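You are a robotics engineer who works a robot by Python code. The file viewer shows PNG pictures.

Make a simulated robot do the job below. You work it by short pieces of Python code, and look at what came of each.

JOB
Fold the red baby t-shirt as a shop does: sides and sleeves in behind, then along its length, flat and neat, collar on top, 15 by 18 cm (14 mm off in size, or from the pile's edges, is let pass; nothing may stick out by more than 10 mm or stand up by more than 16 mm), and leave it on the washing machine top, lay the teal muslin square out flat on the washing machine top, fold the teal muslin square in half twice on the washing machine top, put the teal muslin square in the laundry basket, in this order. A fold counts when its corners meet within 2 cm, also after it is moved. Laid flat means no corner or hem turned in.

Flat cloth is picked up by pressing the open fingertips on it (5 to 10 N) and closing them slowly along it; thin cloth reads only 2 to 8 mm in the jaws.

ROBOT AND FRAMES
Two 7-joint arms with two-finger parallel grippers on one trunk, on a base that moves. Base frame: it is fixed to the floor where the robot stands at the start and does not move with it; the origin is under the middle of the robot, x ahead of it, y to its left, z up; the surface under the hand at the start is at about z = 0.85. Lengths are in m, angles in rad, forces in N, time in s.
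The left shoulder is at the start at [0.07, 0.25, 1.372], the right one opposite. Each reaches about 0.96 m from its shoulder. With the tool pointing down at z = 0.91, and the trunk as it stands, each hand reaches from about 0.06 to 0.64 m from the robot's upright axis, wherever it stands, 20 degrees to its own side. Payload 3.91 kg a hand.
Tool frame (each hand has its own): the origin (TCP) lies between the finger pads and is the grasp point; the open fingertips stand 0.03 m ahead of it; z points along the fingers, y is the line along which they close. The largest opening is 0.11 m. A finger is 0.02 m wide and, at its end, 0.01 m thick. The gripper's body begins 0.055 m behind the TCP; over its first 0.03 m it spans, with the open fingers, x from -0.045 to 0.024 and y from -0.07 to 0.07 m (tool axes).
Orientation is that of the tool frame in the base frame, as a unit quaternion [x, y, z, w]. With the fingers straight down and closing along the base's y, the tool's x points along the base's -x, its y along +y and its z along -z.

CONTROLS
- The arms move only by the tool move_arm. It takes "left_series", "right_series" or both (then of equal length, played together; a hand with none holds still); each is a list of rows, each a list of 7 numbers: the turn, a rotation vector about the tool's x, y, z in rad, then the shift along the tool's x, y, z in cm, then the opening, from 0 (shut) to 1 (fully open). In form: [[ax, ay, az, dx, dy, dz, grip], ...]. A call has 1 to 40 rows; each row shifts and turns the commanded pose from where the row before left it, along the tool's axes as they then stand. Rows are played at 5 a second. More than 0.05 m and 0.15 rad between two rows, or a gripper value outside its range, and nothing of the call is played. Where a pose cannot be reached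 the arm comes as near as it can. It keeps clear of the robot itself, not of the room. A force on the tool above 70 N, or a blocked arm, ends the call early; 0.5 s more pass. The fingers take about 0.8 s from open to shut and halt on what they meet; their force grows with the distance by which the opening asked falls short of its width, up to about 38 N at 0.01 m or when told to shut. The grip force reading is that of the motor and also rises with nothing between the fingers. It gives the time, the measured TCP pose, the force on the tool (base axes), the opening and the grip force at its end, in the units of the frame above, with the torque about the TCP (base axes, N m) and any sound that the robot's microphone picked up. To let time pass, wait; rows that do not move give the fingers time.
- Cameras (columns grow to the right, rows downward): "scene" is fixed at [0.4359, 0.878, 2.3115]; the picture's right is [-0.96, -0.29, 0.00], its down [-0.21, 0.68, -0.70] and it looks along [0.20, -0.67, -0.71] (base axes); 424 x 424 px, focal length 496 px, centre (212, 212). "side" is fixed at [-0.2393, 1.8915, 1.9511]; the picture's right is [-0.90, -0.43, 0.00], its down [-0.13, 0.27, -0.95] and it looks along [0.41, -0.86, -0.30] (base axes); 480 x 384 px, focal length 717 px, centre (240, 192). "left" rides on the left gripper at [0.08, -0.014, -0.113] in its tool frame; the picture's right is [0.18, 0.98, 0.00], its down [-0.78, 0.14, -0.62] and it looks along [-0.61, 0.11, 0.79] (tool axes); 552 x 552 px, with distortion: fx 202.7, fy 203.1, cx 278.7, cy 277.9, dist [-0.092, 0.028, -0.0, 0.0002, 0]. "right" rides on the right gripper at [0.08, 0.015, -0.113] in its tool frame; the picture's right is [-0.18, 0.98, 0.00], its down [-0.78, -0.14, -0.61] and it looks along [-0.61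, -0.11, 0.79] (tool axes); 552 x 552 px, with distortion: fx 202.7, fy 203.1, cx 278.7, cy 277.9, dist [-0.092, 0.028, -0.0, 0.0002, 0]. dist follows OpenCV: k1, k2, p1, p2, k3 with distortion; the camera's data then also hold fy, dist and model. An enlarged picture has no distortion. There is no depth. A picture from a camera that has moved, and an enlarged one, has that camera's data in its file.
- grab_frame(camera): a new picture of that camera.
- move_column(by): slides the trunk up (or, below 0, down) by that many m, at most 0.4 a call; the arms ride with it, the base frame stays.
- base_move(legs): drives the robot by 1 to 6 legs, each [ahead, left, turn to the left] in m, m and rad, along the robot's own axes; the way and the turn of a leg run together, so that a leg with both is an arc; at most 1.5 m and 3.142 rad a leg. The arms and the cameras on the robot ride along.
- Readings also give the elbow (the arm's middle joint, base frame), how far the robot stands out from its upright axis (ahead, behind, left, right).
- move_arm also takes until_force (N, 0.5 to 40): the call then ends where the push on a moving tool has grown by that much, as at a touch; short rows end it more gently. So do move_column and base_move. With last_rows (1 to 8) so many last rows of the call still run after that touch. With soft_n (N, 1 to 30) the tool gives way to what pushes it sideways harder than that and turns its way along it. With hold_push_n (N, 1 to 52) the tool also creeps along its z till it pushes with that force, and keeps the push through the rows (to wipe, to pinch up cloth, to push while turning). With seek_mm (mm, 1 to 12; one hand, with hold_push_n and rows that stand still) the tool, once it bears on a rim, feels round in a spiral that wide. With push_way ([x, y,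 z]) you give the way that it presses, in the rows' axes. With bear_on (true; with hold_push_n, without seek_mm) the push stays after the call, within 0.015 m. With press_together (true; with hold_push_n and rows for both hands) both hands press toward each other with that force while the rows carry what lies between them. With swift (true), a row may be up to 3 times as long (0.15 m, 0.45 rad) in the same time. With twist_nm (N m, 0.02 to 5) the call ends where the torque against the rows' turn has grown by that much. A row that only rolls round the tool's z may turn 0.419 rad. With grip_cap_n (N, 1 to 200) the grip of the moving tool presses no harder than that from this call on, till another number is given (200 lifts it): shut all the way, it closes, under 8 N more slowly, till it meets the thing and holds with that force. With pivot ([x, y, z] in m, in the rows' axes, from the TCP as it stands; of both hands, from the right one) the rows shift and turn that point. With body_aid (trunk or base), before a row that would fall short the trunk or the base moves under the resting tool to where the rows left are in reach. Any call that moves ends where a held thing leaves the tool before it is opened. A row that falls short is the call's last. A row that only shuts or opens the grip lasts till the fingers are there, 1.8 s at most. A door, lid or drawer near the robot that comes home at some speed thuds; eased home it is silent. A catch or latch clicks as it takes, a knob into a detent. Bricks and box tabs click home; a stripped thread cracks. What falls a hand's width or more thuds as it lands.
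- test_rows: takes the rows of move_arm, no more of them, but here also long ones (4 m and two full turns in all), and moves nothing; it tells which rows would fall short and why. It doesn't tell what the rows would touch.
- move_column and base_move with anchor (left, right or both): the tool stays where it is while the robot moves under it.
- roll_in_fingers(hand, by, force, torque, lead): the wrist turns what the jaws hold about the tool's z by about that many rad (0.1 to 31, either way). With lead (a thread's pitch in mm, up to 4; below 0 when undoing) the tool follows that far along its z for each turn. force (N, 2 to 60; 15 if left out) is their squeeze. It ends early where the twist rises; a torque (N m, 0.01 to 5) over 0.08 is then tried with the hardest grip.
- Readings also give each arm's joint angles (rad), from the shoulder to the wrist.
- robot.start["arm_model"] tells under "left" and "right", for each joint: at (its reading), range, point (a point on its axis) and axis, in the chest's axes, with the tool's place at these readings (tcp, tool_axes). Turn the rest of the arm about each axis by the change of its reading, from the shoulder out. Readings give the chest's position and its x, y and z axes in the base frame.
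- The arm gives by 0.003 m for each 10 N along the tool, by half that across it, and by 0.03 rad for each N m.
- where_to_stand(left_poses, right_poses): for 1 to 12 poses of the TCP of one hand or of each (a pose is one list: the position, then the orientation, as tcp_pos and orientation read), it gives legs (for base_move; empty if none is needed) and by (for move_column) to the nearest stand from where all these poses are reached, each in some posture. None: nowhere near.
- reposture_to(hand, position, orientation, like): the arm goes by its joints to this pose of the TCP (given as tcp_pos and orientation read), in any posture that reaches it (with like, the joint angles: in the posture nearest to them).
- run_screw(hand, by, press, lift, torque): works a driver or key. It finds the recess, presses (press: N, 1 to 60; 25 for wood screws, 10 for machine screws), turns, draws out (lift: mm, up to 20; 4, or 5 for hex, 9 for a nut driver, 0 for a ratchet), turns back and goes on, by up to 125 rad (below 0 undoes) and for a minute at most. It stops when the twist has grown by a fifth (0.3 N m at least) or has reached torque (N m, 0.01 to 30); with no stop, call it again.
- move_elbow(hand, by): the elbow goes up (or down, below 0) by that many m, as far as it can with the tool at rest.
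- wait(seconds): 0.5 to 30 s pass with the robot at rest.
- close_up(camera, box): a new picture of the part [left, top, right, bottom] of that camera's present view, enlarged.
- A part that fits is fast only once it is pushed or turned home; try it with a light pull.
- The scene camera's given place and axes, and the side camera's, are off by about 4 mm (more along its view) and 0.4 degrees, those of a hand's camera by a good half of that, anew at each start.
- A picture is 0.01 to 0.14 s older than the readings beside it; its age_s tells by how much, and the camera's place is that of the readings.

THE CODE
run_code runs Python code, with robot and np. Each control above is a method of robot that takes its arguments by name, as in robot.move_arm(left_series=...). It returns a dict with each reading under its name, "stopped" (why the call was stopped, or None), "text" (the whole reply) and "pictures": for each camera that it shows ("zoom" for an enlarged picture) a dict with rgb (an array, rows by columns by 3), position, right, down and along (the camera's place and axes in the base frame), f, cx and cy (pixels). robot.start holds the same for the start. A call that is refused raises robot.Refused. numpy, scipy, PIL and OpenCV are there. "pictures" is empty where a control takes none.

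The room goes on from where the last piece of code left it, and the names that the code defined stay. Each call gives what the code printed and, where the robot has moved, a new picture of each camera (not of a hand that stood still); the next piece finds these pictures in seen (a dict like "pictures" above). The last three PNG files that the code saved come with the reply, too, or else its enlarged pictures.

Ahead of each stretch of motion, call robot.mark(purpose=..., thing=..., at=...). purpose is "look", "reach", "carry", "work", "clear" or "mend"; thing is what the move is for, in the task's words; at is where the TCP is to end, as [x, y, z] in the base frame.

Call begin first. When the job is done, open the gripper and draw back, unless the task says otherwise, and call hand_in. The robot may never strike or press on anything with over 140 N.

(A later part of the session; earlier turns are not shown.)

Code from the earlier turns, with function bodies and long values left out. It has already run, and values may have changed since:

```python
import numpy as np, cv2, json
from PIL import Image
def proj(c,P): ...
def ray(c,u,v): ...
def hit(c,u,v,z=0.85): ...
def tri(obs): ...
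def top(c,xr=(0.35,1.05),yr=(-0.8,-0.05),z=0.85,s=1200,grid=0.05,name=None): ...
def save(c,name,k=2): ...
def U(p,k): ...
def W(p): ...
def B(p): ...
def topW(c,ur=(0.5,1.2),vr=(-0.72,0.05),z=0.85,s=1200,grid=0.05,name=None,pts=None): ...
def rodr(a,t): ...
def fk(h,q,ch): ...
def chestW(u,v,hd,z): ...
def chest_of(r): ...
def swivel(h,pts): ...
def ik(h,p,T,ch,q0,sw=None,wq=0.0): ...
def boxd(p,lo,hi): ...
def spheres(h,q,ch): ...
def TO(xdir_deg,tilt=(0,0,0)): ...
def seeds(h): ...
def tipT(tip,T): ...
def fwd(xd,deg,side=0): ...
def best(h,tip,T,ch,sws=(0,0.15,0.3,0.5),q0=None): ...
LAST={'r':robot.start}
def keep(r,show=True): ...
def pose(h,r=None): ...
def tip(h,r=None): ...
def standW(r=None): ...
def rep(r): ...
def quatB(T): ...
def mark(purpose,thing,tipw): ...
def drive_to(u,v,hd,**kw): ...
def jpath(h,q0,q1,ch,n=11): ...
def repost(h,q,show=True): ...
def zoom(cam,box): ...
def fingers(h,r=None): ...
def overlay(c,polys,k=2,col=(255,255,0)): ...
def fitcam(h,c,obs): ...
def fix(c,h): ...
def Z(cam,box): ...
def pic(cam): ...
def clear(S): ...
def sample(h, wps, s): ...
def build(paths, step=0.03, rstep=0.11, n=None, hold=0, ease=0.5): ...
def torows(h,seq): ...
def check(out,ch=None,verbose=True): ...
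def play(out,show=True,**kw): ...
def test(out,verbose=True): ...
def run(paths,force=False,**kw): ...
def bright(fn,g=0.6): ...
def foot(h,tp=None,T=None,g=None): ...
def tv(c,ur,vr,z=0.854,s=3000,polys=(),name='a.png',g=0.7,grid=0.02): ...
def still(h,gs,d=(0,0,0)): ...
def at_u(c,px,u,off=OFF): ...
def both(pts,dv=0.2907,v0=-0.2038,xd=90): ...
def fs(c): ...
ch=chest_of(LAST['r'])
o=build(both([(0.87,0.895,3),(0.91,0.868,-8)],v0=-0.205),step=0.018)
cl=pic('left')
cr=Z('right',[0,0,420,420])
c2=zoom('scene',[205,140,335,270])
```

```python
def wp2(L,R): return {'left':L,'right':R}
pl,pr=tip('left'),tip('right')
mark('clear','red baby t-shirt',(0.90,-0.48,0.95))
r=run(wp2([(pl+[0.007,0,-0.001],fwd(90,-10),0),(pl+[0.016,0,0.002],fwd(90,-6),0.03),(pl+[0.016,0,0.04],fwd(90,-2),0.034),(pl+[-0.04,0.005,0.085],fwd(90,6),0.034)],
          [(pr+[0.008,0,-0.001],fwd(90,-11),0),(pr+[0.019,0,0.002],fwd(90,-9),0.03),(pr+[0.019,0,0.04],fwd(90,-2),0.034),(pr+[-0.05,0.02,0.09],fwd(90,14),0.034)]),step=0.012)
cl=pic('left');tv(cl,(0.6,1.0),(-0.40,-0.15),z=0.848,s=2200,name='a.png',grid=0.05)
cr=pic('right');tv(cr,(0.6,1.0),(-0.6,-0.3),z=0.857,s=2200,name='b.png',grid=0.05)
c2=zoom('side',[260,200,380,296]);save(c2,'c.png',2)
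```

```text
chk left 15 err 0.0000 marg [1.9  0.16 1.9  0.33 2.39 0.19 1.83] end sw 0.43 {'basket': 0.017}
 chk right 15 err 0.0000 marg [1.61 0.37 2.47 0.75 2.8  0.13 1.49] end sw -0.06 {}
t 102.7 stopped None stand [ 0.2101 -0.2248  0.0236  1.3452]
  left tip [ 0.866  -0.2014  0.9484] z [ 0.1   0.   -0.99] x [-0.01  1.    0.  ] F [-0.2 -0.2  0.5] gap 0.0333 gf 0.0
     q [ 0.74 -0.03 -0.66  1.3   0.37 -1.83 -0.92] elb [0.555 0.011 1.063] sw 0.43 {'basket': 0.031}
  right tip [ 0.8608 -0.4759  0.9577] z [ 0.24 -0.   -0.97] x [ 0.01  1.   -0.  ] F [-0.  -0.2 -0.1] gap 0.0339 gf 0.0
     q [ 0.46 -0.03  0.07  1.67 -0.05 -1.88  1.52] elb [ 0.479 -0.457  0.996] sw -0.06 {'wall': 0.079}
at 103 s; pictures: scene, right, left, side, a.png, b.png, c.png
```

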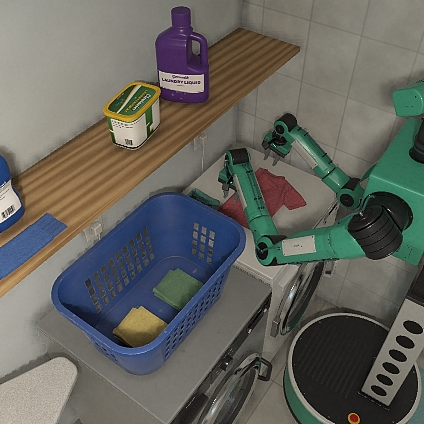

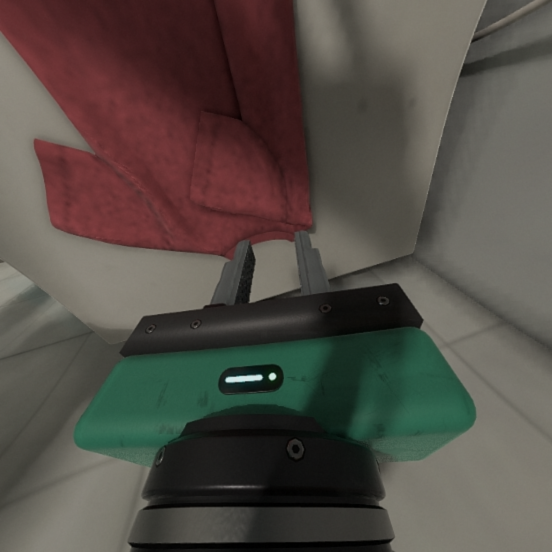

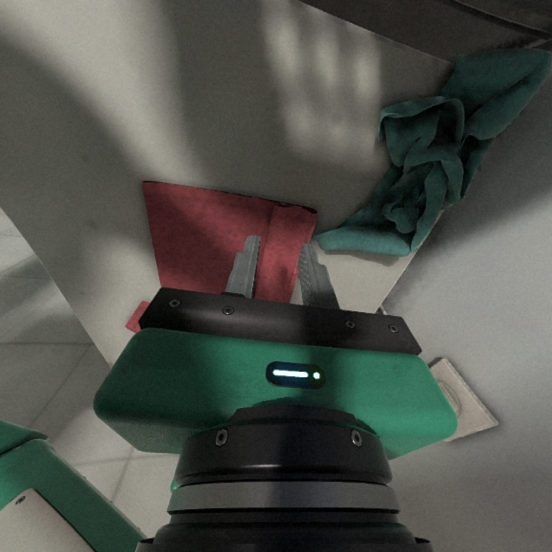

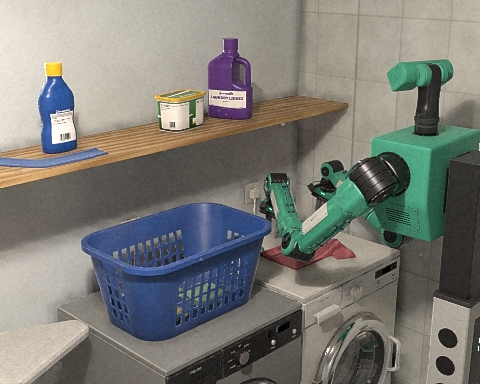

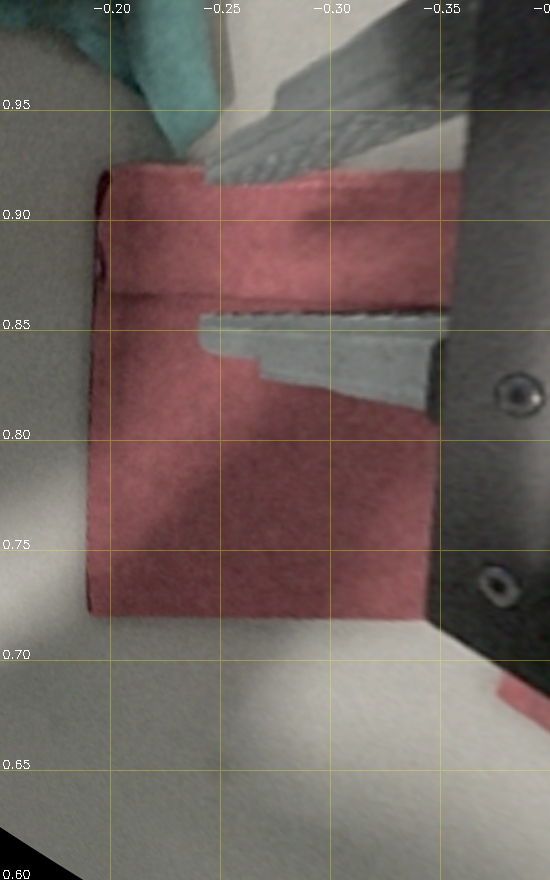

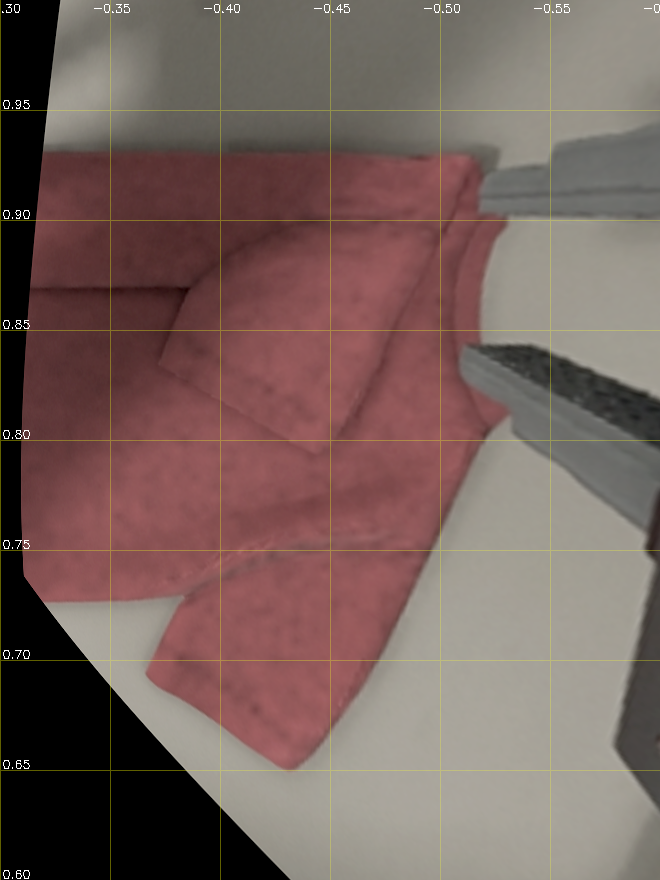

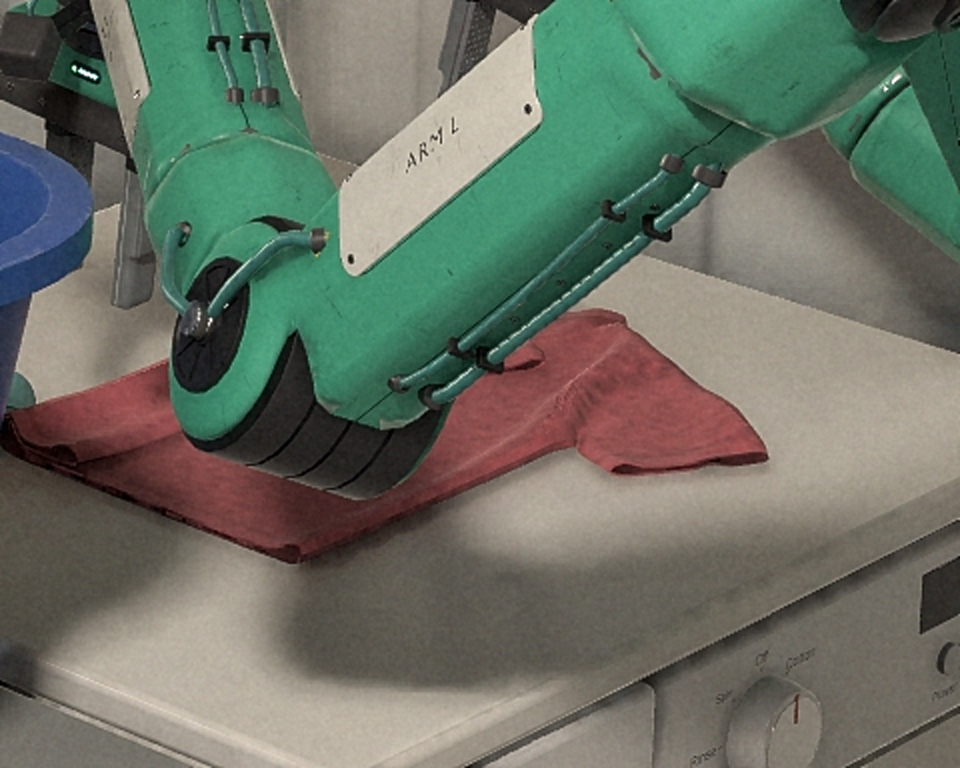

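```python
def arc(u0,u1,v,z0,z1,hf,tilts,xd=90,g=0):
    out=[];n=len(tilts)
    for i,tl in enumerate(tilts):
        th=np.pi*(i+1)/n;a=(1-np.cos(th))/2
        out.append(((u0+(u1-u0)*a,v,z0+(z1-z0)*a+hf*abs(u1-u0)/2*np.sin(th)),fwd(xd,tl),g))
    return out
tl=[4,6,3,-5,-14,-22]
P={'left':[((0.733,-0.204,0.885),fwd(90,2),0.024),((0.745,-0.204,0.853),fwd(90,0),0)]+arc(0.745,0.806,-0.204,0.853,0.866,0.9,[0,-3,-9,-16,-23,-30]),
   'right':[((0.668,-0.433,0.885),fwd(90,4),0.03),((0.681,-0.433,0.857),fwd(90,0),0)]+arc(0.681,0.878,-0.433,0.857,0.872,0.8,tl)}
ch=chest_of(LAST['r'])
for dz in (0,0.04,0.07):
    print(dz);check(build(P),(ch[0]+[0,0,dz],ch[1]))
```

```text
0
 chk left 21 err 0.0000 marg [1.62 0.22 1.83 0.62 2.29 0.02 1.93] end sw 0.36 {'basket': 0.039, 'top': 0.051}
 chk right 21 err 0.0001 marg [1.2  0.02 2.05 0.44 2.26 0.01 1.47] end sw -0.57 {'top': 0.069}
0.04
 chk left 21 err 0.0000 marg [1.59 0.19 1.82 0.43 2.3  0.12 1.87] end sw 0.37 {'basket': 0.041, 'top': 0.051}
 chk right 21 err 0.0000 marg [1.15 0.23 2.35 0.51 2.61 0.01 1.44] end sw -0.24 {'top': 0.069}
0.07
 chk left 21 err 0.0009 marg [1.57 0.11 1.81 0.09 2.3  0.19 1.77] end sw 0.40 {'basket': 0.043, 'top': 0.051}
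 chk right 21 err 0.0000 marg [1.13 0.3  2.49 0.46 2.76 0.07 1.4 ] end sw -0.10 {'top': 0.069}
at 103 s; pictures: none, as the robot has not moved
```

```python
mark('reach','red baby t-shirt',(0.668,-0.433,0.857))
keep(robot.move_column(by=0.055),False)
TV=fwd(90,0)
r=run(wp2([((0.78,-0.203,0.945),fwd(90,4),0.028),((0.733,-0.204,0.878),TV,0.024)],[((0.74,-0.448,0.95),fwd(90,10),0.032),((0.668,-0.433,0.882),TV,0.030)]),step=0.025)
cl=Z('left',[170,140,450,420]);cr=Z('right',[130,60,470,400])
tv(cl,(0.68,0.96),(-0.28,-0.14),z=0.849,polys=foot('left'),name='a.png');tv(cr,(0.60,0.92),(-0.54,-0.32),z=0.857,polys=foot('right'),name='b.png');
```

```text
chk left 12 err 0.0000 marg [1.59 0.37 1.82 1.01 2.5  0.16 2.09] end sw 0.37 {'basket': 0.026}
 chk right 12 err 0.0000 marg [1.17 0.31 2.5  0.6  2.76 0.1  1.44] end sw -0.12 {}
t 107.3 stopped None stand [ 0.2101 -0.2248  0.0236  1.4013]
  left tip [ 0.7327 -0.2032  0.8788] z [ 0.  0. -1.] x [0. 1. 0.] F [-0.3  0.1  0.4] gap 0.0244 gf 0.0
     q [ 0.44  0.05 -0.76  1.48  0.33 -1.77 -0.83] elb [0.454 0.039 1.045] sw 0.38 {}
  right tip [ 0.6681 -0.434   0.8819] z [ 0.  0. -1.] x [-0.01  1.    0.  ] F [-0.1  0.2  0.3] gap 0.031 gf 0.1
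     q [ 0.01 -0.1   0.01  1.89 -0.1  -1.89  1.55] elb [ 0.308 -0.43   1.004] sw -0.13 {'wall': 0.08}
at 107 s; pictures: scene, right, left, side, a.png, b.png
```

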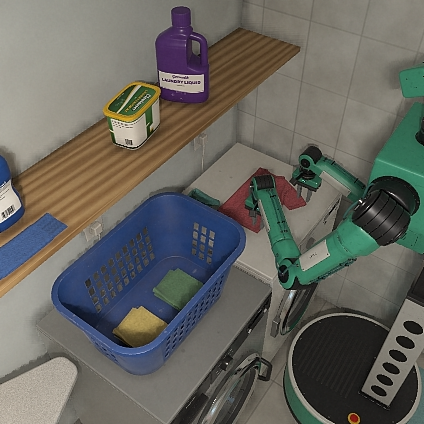

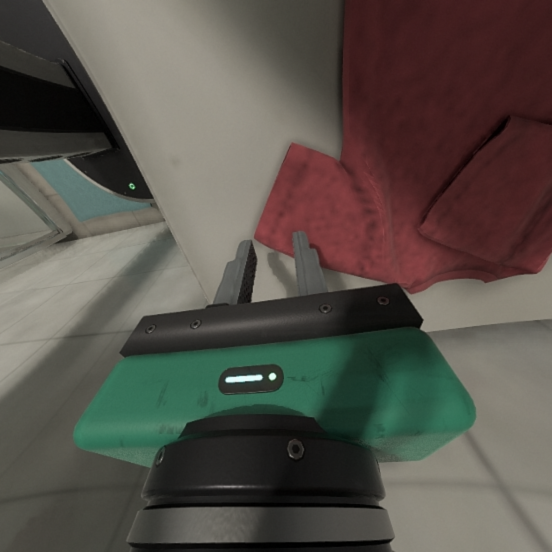

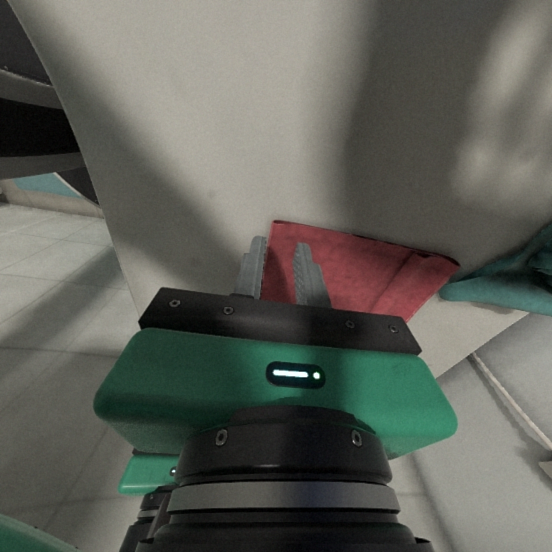

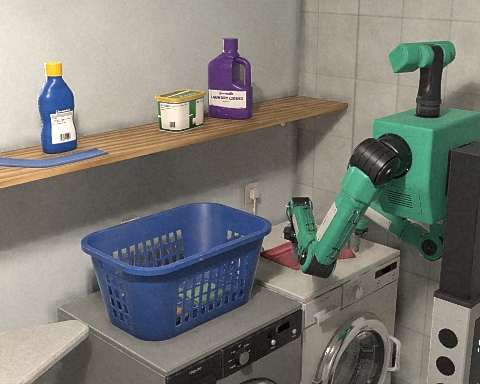

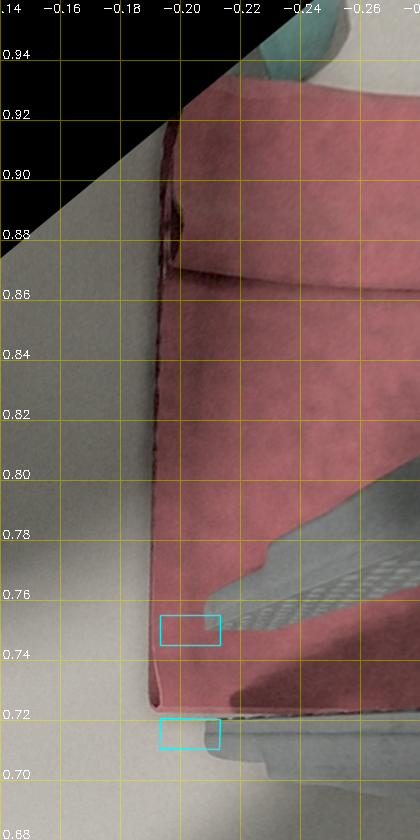

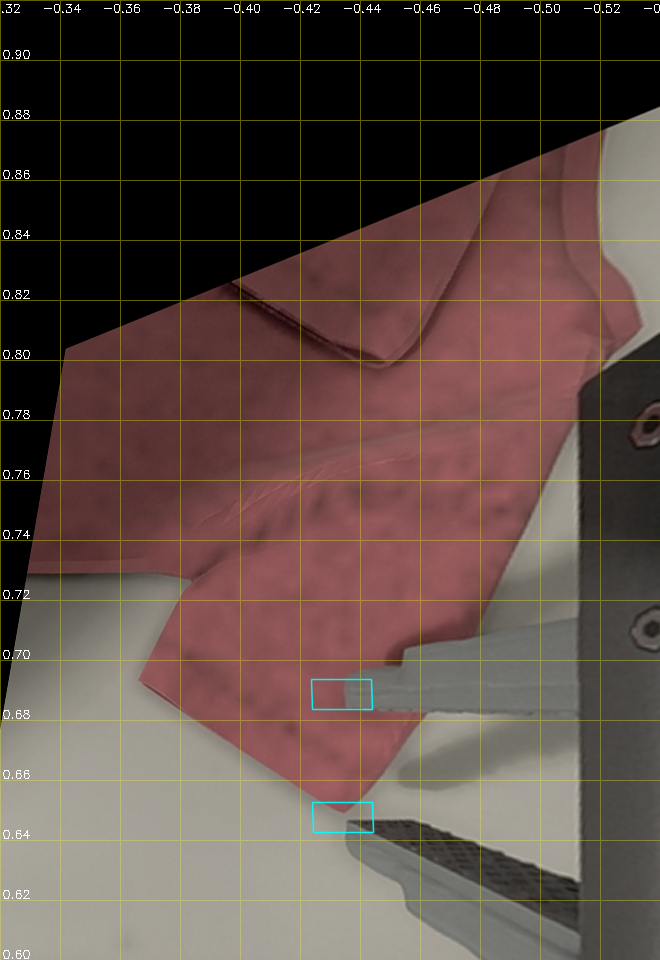

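```python
def down(h,tgt,g,n=4,m=6):
    p,T=pose(h);t=tip(h);return [(tipT(t+(np.array(tgt)-t)*min(1,(i+1)/n),T),T,g) for i in range(n+m)]
def closing(h,g0,d,n=6,m=2):
    p,T=pose(h);out=[]
    for i in range(n+m):
        a=min(1,(i+1)/n);out.append((p+np.array(d)*a,T,0 if a>=1 else g0*(1-a)+0.004*a))
    return out
run(wp2([((0.7358,-0.2035,0.859),TV,0.024)],[((0.670,-0.435,0.863),TV,0.030)]),step=0.012,show=False)
play({'left':still('left',[0.024]*7),'right':still('right',[0.03]*7)},hold_push_n=6)
cl=Z('left',[200,170,360,330]);cr=Z('right',[200,170,360,330])
Image.fromarray(np.hstack([cl['rgb'],cr['rgb']])).save('a.png');bright('a.png',0.7)
play({'left':closing('left',0.024,(0.010,0,0),n=4),'right':closing('right',0.030,(0.013,0,0),n=4)},hold_push_n=6)
cl=Z('left',[200,170,360,330]);cr=Z('right',[200,170,360,330])
Image.fromarray(np.hstack([cl['rgb'],cr['rgb']])).save('b.png');bright('b.png',0.7)
```

```text
chk left 3 err 0.0000 marg [1.59 0.44 1.81 1.06 2.53 0.26 2.15] end sw 0.38 {}
 chk right 3 err 0.0000 marg [1.16 0.3  2.55 0.65 2.76 0.13 1.45] end sw -0.13 {}
t 110.7 stopped None stand [ 0.2101 -0.2248  0.0236  1.4005]
  left tip [ 0.7365 -0.2039  0.8515] z [ 0. -0. -1.] x [ 0.  1. -0.] F [-0.3  0.9  6.4] gap 0.0244 gf 0.1
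     q [ 0.43  0.04 -0.76  1.41  0.32 -1.7  -0.85] elb [0.453 0.036 1.044] sw 0.38 {'top': 0.073}
  right tip [ 0.6692 -0.4352  0.8576] z [ 0. -0. -1.] x [ 0.  1. -0.] F [ 0.4 -0.3  4.9] gap 0.031 gf 0.0
     q [ 0.   -0.09  0.01  1.83 -0.1  -1.83  1.57] elb [ 0.304 -0.434  1.003] sw -0.12 {'wall': 0.08, 'top': 0.079}
t 112.2 stopped None stand [ 0.2101 -0.2248  0.0236  1.4004]
  left tip [ 0.7463 -0.2037  0.8518] z [-0.01 -0.   -1.  ] x [ 0.  1. -0.] F [-0.5  0.2  4.1] gap 0.0032 gf 9.7
     q [ 0.46  0.03 -0.75  1.38  0.34 -1.69 -0.86] elb [0.46  0.033 1.048] sw 0.39 {'top': 0.074}
  right tip [ 0.6821 -0.4353  0.8574] z [ 0.  0. -1.] x [-0.  1.  0.] F [-1.3  0.4  5.6] gap 0.0029 gf 9.3
     q [ 0.04 -0.09  0.01  1.8  -0.09 -1.83  1.56] elb [ 0.317 -0.435  1.003] sw -0.12 {'wall': 0.08, 'top': 0.079}
at 112 s; pictures: scene, right, left, side, a.png, b.png
```

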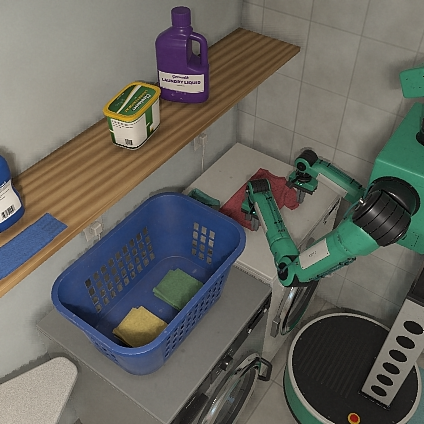

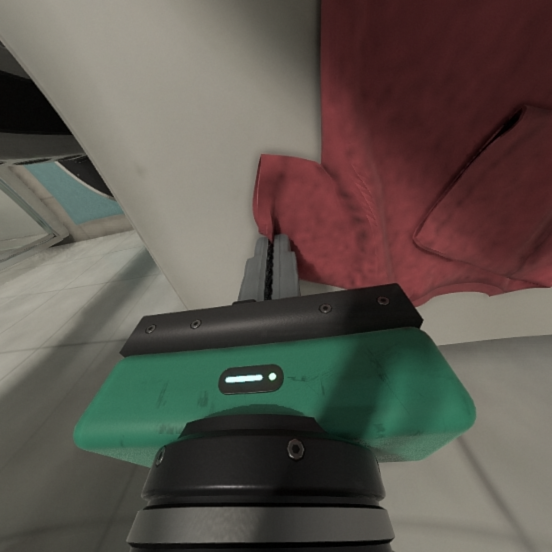

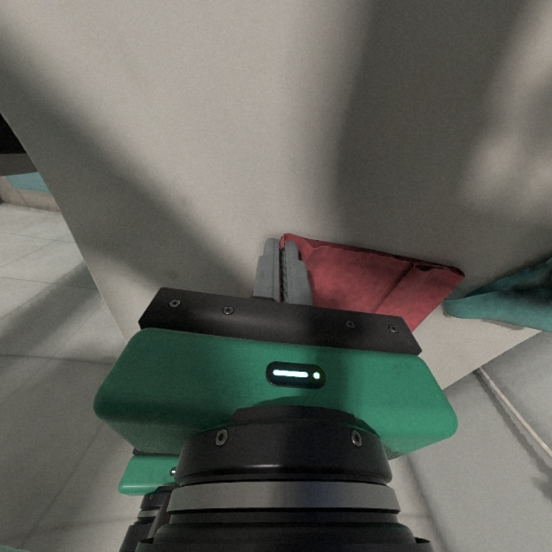

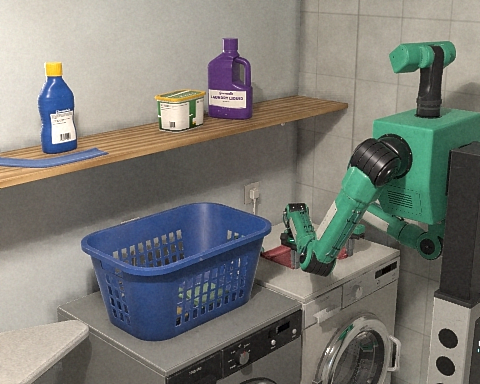

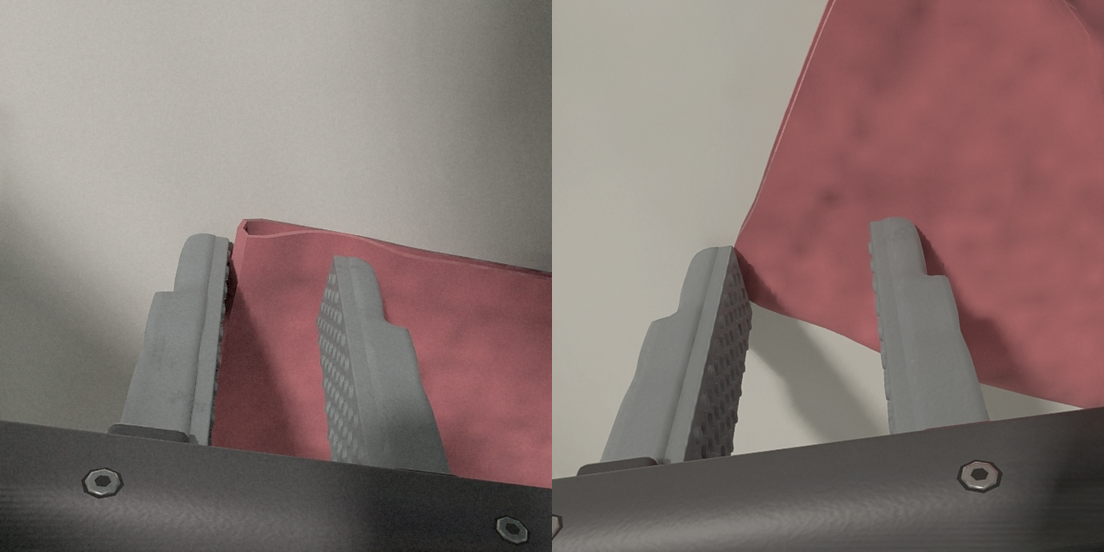

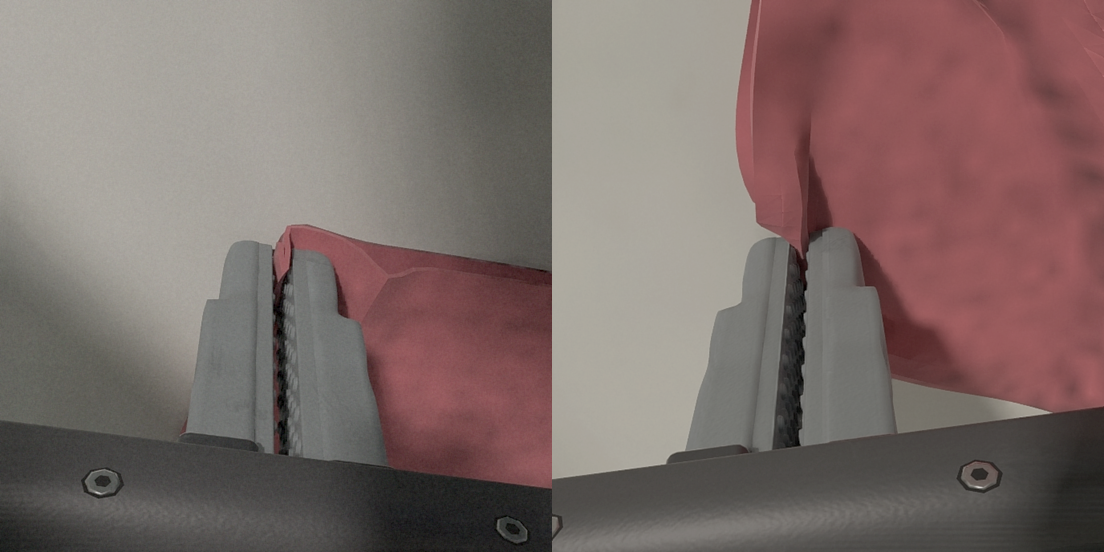

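```python
mark('work','red baby t-shirt',(0.878,-0.435,0.872))
P={'left':arc(0.7463,0.805,-0.2037,0.853,0.868,0.9,[0,-3,-9,-16,-22,-27]),
   'right':arc(0.682,0.876,-0.4353,0.858,0.878,0.8,[4,6,3,-5,-14,-22])}
r=run(P,step=0.016)
cl=pic('left');cr=pic('right')
tv(cl,(0.70,0.98),(-0.30,-0.14),z=0.851,name='a.png');tv(cr,(0.70,0.98),(-0.56,-0.32),z=0.859,name='b.png');
c2=zoom('side',[260,200,380,296]);save(c2,'c.png',2)
```

```text
chk left 21 err 0.0000 marg [1.61 0.2  1.81 0.48 2.31 0.16 1.88] end sw 0.39 {'basket': 0.048, 'top': 0.057}
 chk right 21 err 0.0000 marg [1.19 0.31 2.49 0.56 2.76 0.02 1.41] end sw -0.09 {}
t 117.6 stopped None stand [ 0.2101 -0.2248  0.0236  1.4006]
  left tip [ 0.8052 -0.2037  0.8652] z [-0.45 -0.   -0.89] x [-0.01  1.    0.  ] F [ 0.1 -0.1 -0.1] gap 0.0032 gf 10.0
     q [ 0.84 -0.18 -0.62  0.58  0.56 -1.8  -1.09] elb [ 0.575 -0.046  1.151] sw 0.38 {'basket': 0.05, 'top': 0.057}
  right tip [ 0.8757 -0.4361  0.8749] z [-0.38 -0.   -0.93] x [ 0.  1. -0.] F [-0.6  0.6  0.7] gap 0.0029 gf 9.0
     q [ 0.82 -0.05  0.09  0.65 -0.09 -1.84  1.59] elb [ 0.588 -0.444  1.142] sw -0.11 {'wall': 0.079, 'top': 0.073}
at 118 s; pictures: scene, right, left, side, a.png, b.png, c.png
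```

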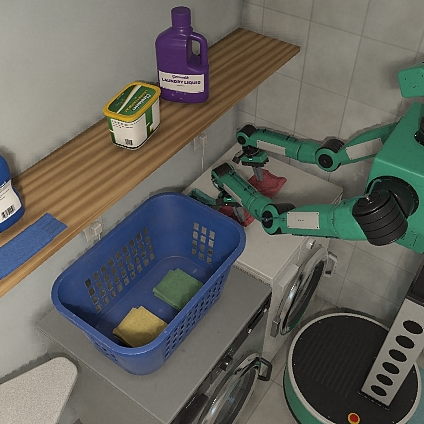

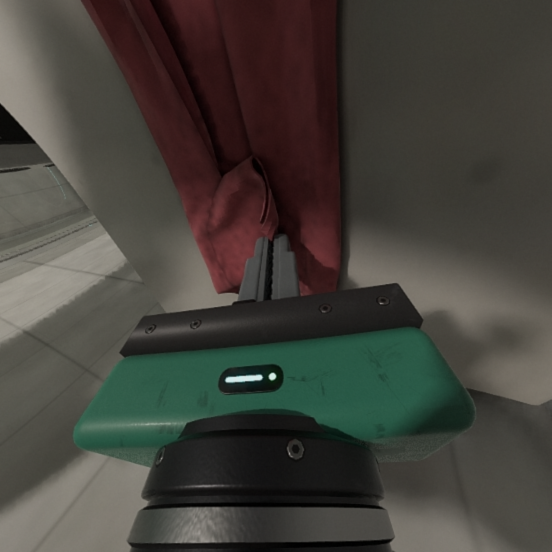

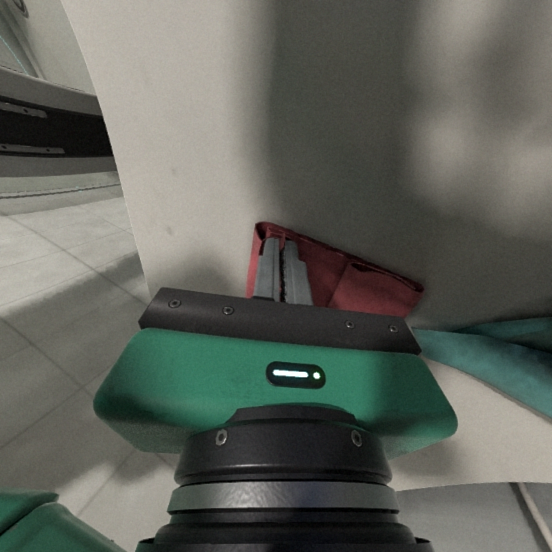

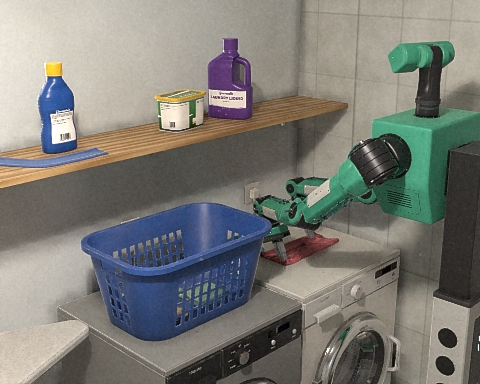

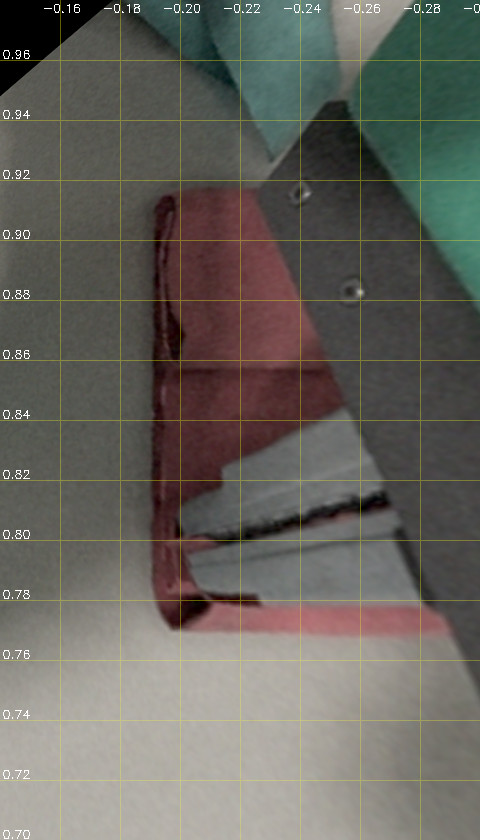

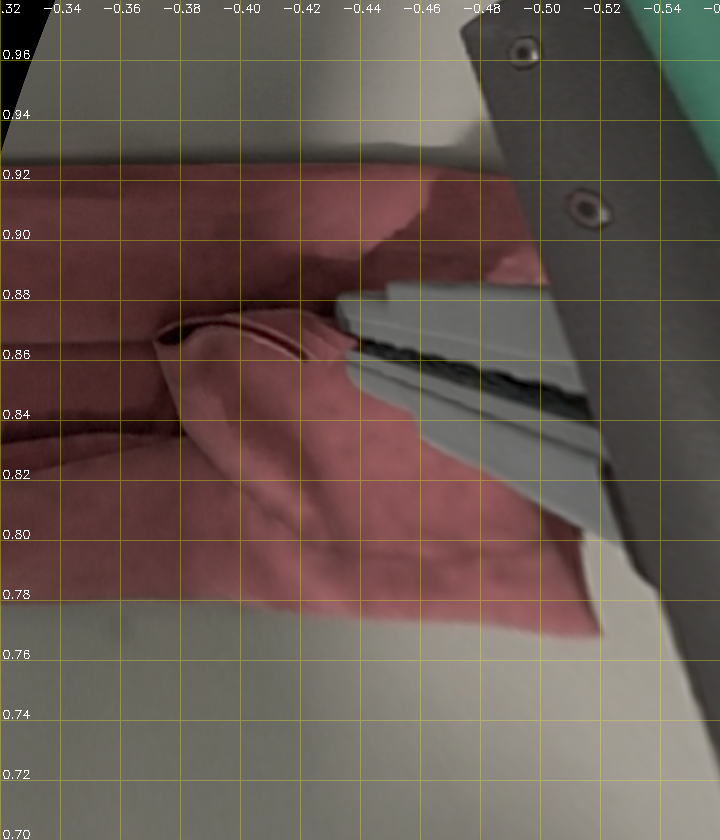

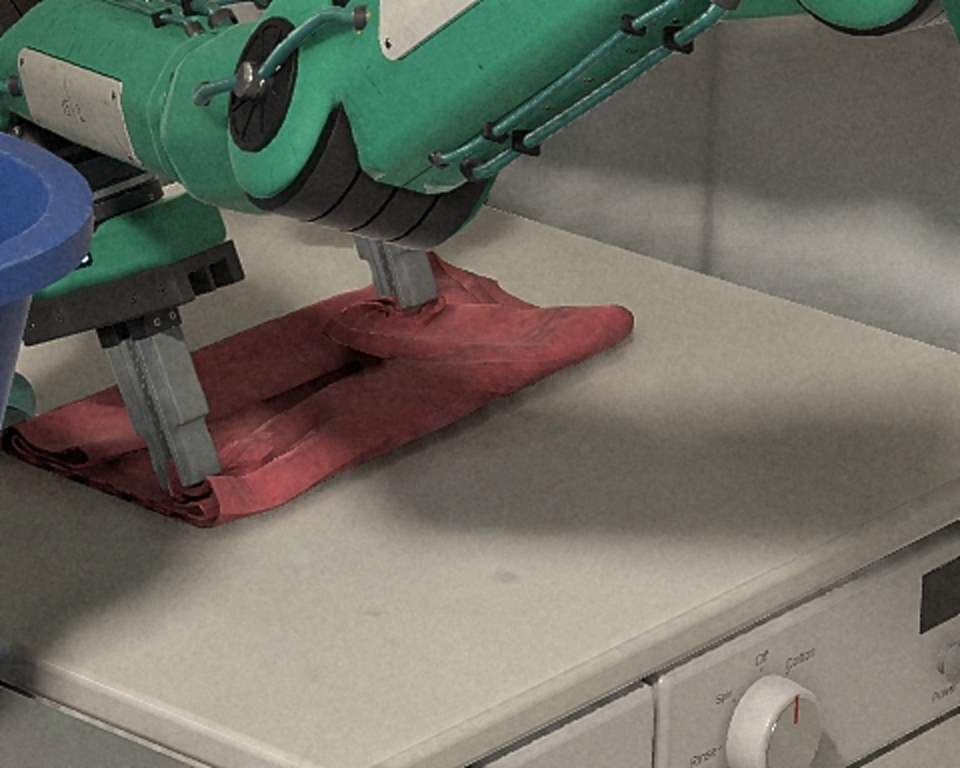

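```python
pl,pr=tip('left'),tip('right')
mark('clear','red baby t-shirt',(0.86,-0.45,0.95))
r=run(wp2([(pl+[0.004,0,0.002],fwd(90,-26),0.004),(pl+[0.016,0,0.005],fwd(90,-22),0.03),(pl+[0.032,0,0.03],fwd(90,-12),0.034),(pl+[0.035,-0.005,0.085],fwd(90,2),0.034)],
          [(pr+[0.004,0,0.0],fwd(90,-21),0.004),(pr+[0.016,0,0.002],fwd(90,-17),0.034),(pr+[0.028,0,0.028],fwd(90,-6),0.038),(pr+[0.0,-0.01,0.08],fwd(90,12),0.038)]),step=0.009)
cl=pic('left');cr=pic('right')
tv(cl,(0.72,0.98),(-0.36,-0.14),z=0.851,name='a.png');tv(cr,(0.72,0.98),(-0.56,-0.30),z=0.861,name='b.png');
c2=zoom('side',[260,200,380,296]);save(c2,'c.png',2)
```

```text
chk left 15 err 0.0000 marg [1.85 0.21 1.87 0.51 2.31 0.23 1.9 ] end sw 0.43 {'basket': 0.036, 'top': 0.058}
 chk right 15 err 0.0000 marg [1.61 0.33 2.48 0.59 2.77 0.19 1.41] end sw -0.10 {}
t 121.1 stopped None stand [ 0.2101 -0.2248  0.0236  1.4008]
  left tip [ 0.8402 -0.2084  0.9506] z [ 0.03 -0.   -1.  ] x [ 0.  1. -0.] F [-0.5  0.3  0.3] gap 0.0342 gf 0.0
     q [ 0.69 -0.03 -0.7   1.26  0.4  -1.78 -0.91] elb [0.538 0.012 1.103] sw 0.43 {'basket': 0.037}
  right tip [ 0.8756 -0.4458  0.9546] z [ 0.2  -0.   -0.98] x [ 0.  1. -0.] F [ 0.2 -0.2  0.2] gap 0.038 gf 0.0
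     q [ 0.45 -0.07  0.04  1.51 -0.09 -1.75  1.55] elb [ 0.476 -0.44   1.051] sw -0.09 {'wall': 0.08}
at 121 s; pictures: scene, right, left, side, a.png, b.png, c.png
```

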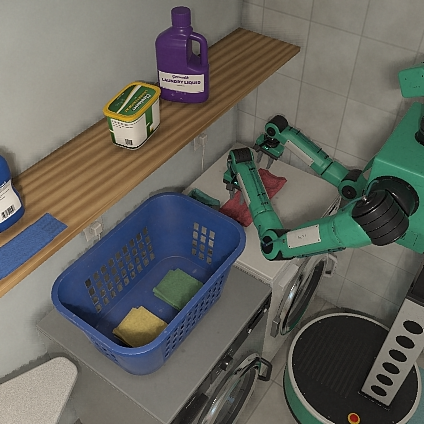

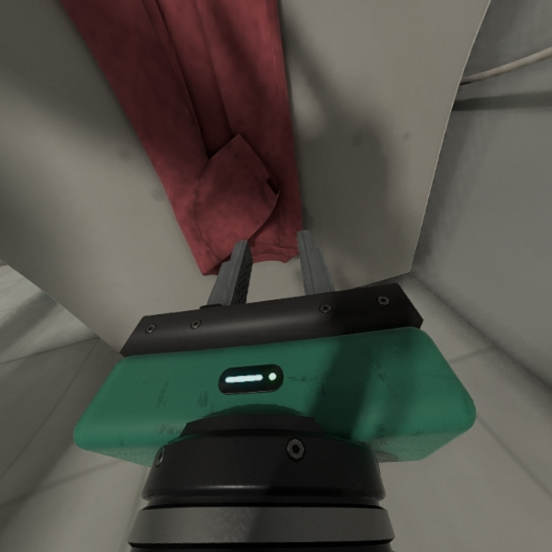

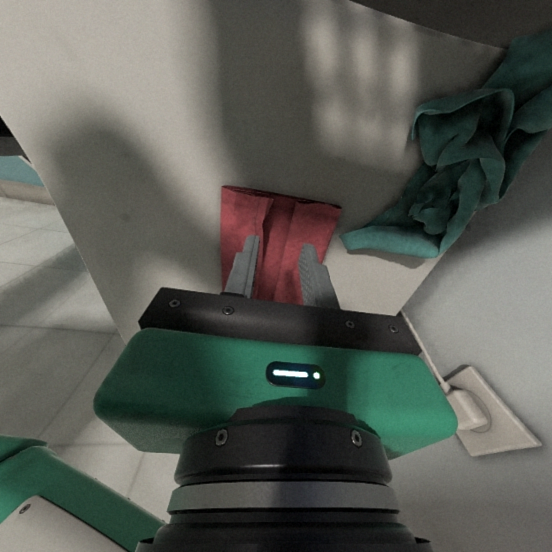

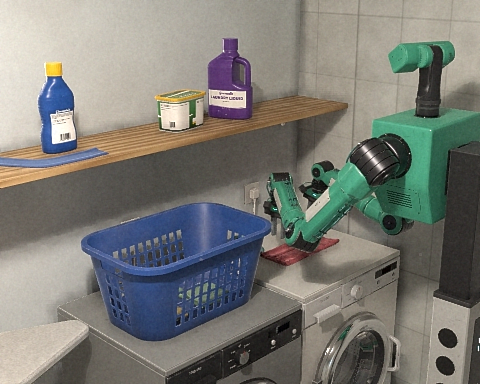

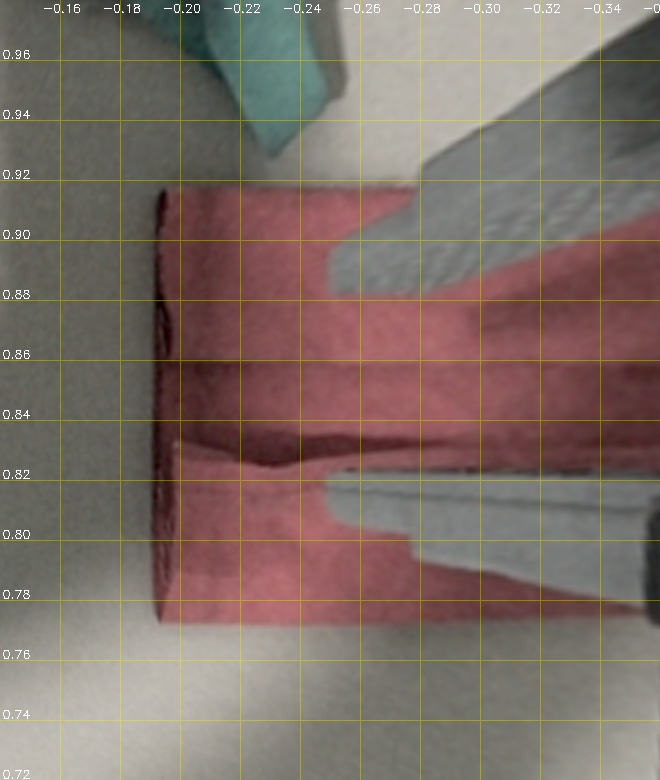

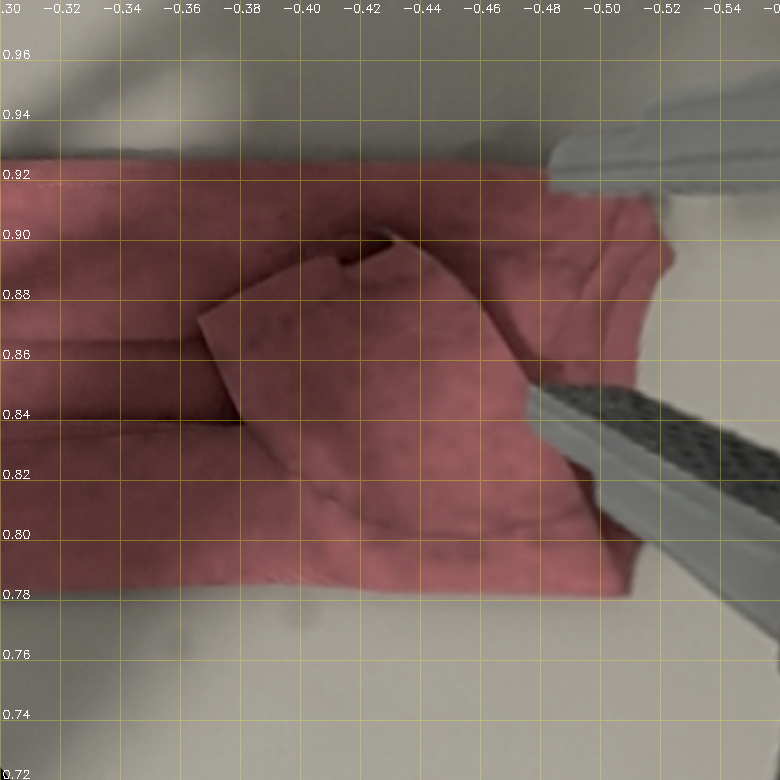

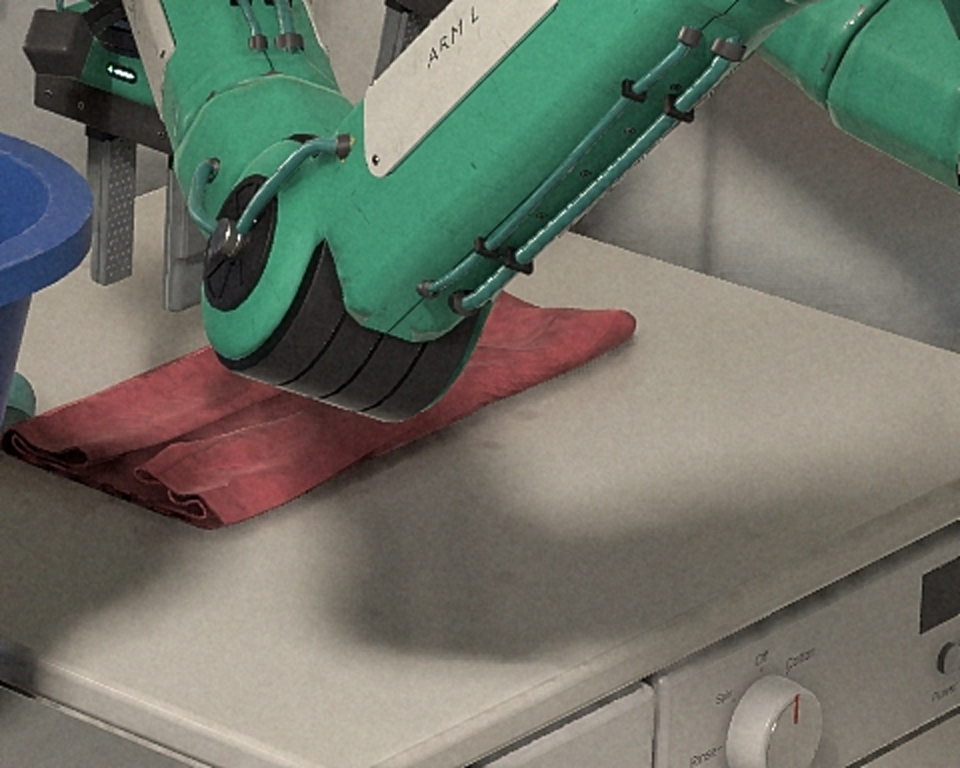

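```python
c=Z('right',[170,110,350,290]);save(c,'a.png',1.7);bright('a.png',0.7)
c=zoom('scene',[235,152,306,223]);save(c,'b.png',2);bright('b.png',0.8)
```

```text
at 121 s; pictures: a.png, b.png
```

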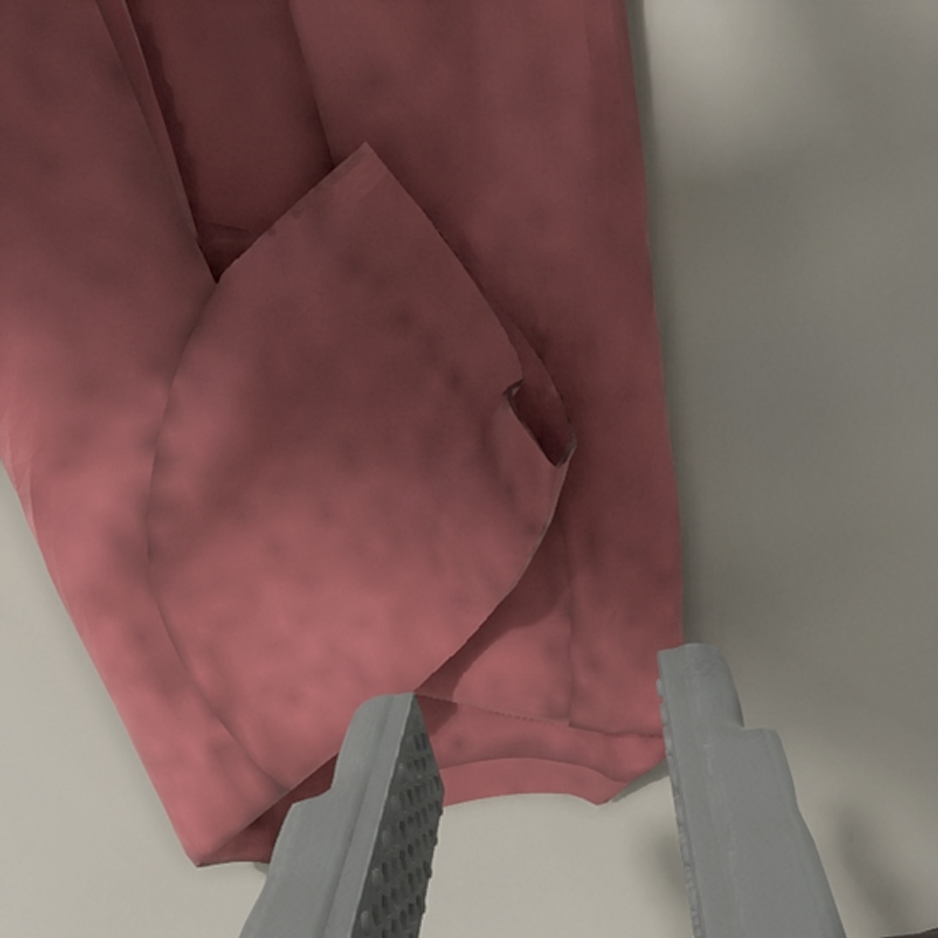

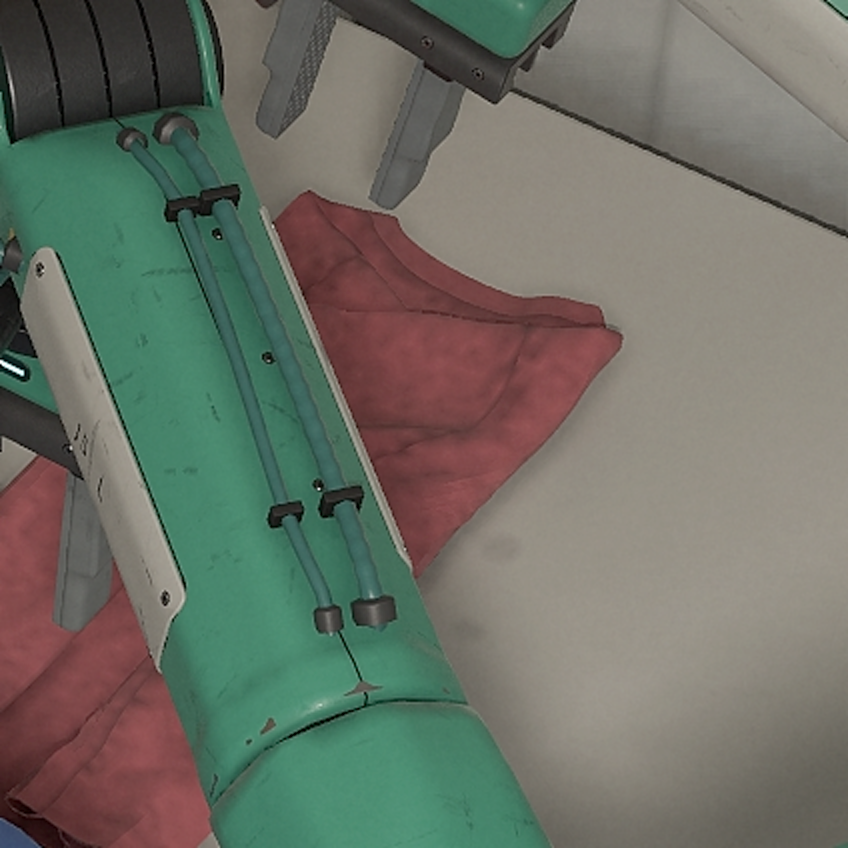

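```python
def G(h,pitch,lean=9):
    xd=90 if h=='left' else -90;s=-lean if h=='left' else lean
    return rodr([0,1,0],-np.radians(pitch))@rodr([1,0,0],np.radians(s))@TO(xd)
def pair(pts,vc,hw,lean=9,g=0):
    return {h:[((u,vc+s*hw,z),G(h,p,lean),g) for u,z,p in pts] for h,s in (('left',1),('right',-1))}
pts=[(0.865,0.90,0),(0.865,0.853,0),(0.80,0.94,15),(0.71,1.0,35),(0.62,0.95,55),(0.565,0.88,65),(0.565,0.853,65),(0.58,0.95,55),(0.61,1.03,35),(0.69,0.95,10),(0.76,0.88,-25)]
P=pair(pts,-0.39,0.052)
P['right']=[((0.86,-0.42,0.96),fwd(180,10),0.03)]+P['right'];P['left']=[((0.84,-0.25,0.95),fwd(90,0),0.03)]+P['left']
o=build(P,step=0.05,rstep=0.2)
ch=chest_of(LAST['r'])
for d in ([0,0,0],[0,-0.03,-0.04],[-0.04,-0.03,-0.06]):
    print(d);check(o,(ch[0]+d,ch[1]))
o2={h:[(tipT(t,T),T,g) for t,T,g in w] for h,w in P.items()};test(o2)
```

```text
[0, 0, 0]
 chk left 42 err 0.0000 marg [1.28 0.06 1.06 0.47 1.85 0.23 2.03] end sw 0.14 {'basket': 0.036}
 chk right 42 err 0.0057 marg [0.41 0.35 1.94 0.01 2.04 0.06 1.51] end sw 0.60 {'wall': -0.181}
[0, -0.03, -0.04]
 chk left 42 err 0.0000 marg [1.3  0.12 1.06 0.34 1.9  0.1  2.05] end sw 0.12 {'basket': 0.044}
 chk right 42 err 0.0337 marg [0.5  0.31 1.93 0.01 1.8  0.01 1.48] end sw 0.63 {'wall': -0.218}
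[-0.04, -0.03, -0.06]
 chk left 42 err 0.0000 marg [1.35 0.09 1.13 0.38 1.97 0.11 1.99] end sw 0.16 {'basket': 0.059}
 chk right 42 err 0.0153 marg [0.57 0.31 1.96 0.01 1.94 0.01 1.48] end sw 0.64 {'wall': -0.2}
  test: every row is in reach
at 121 s; pictures: scene, side
```

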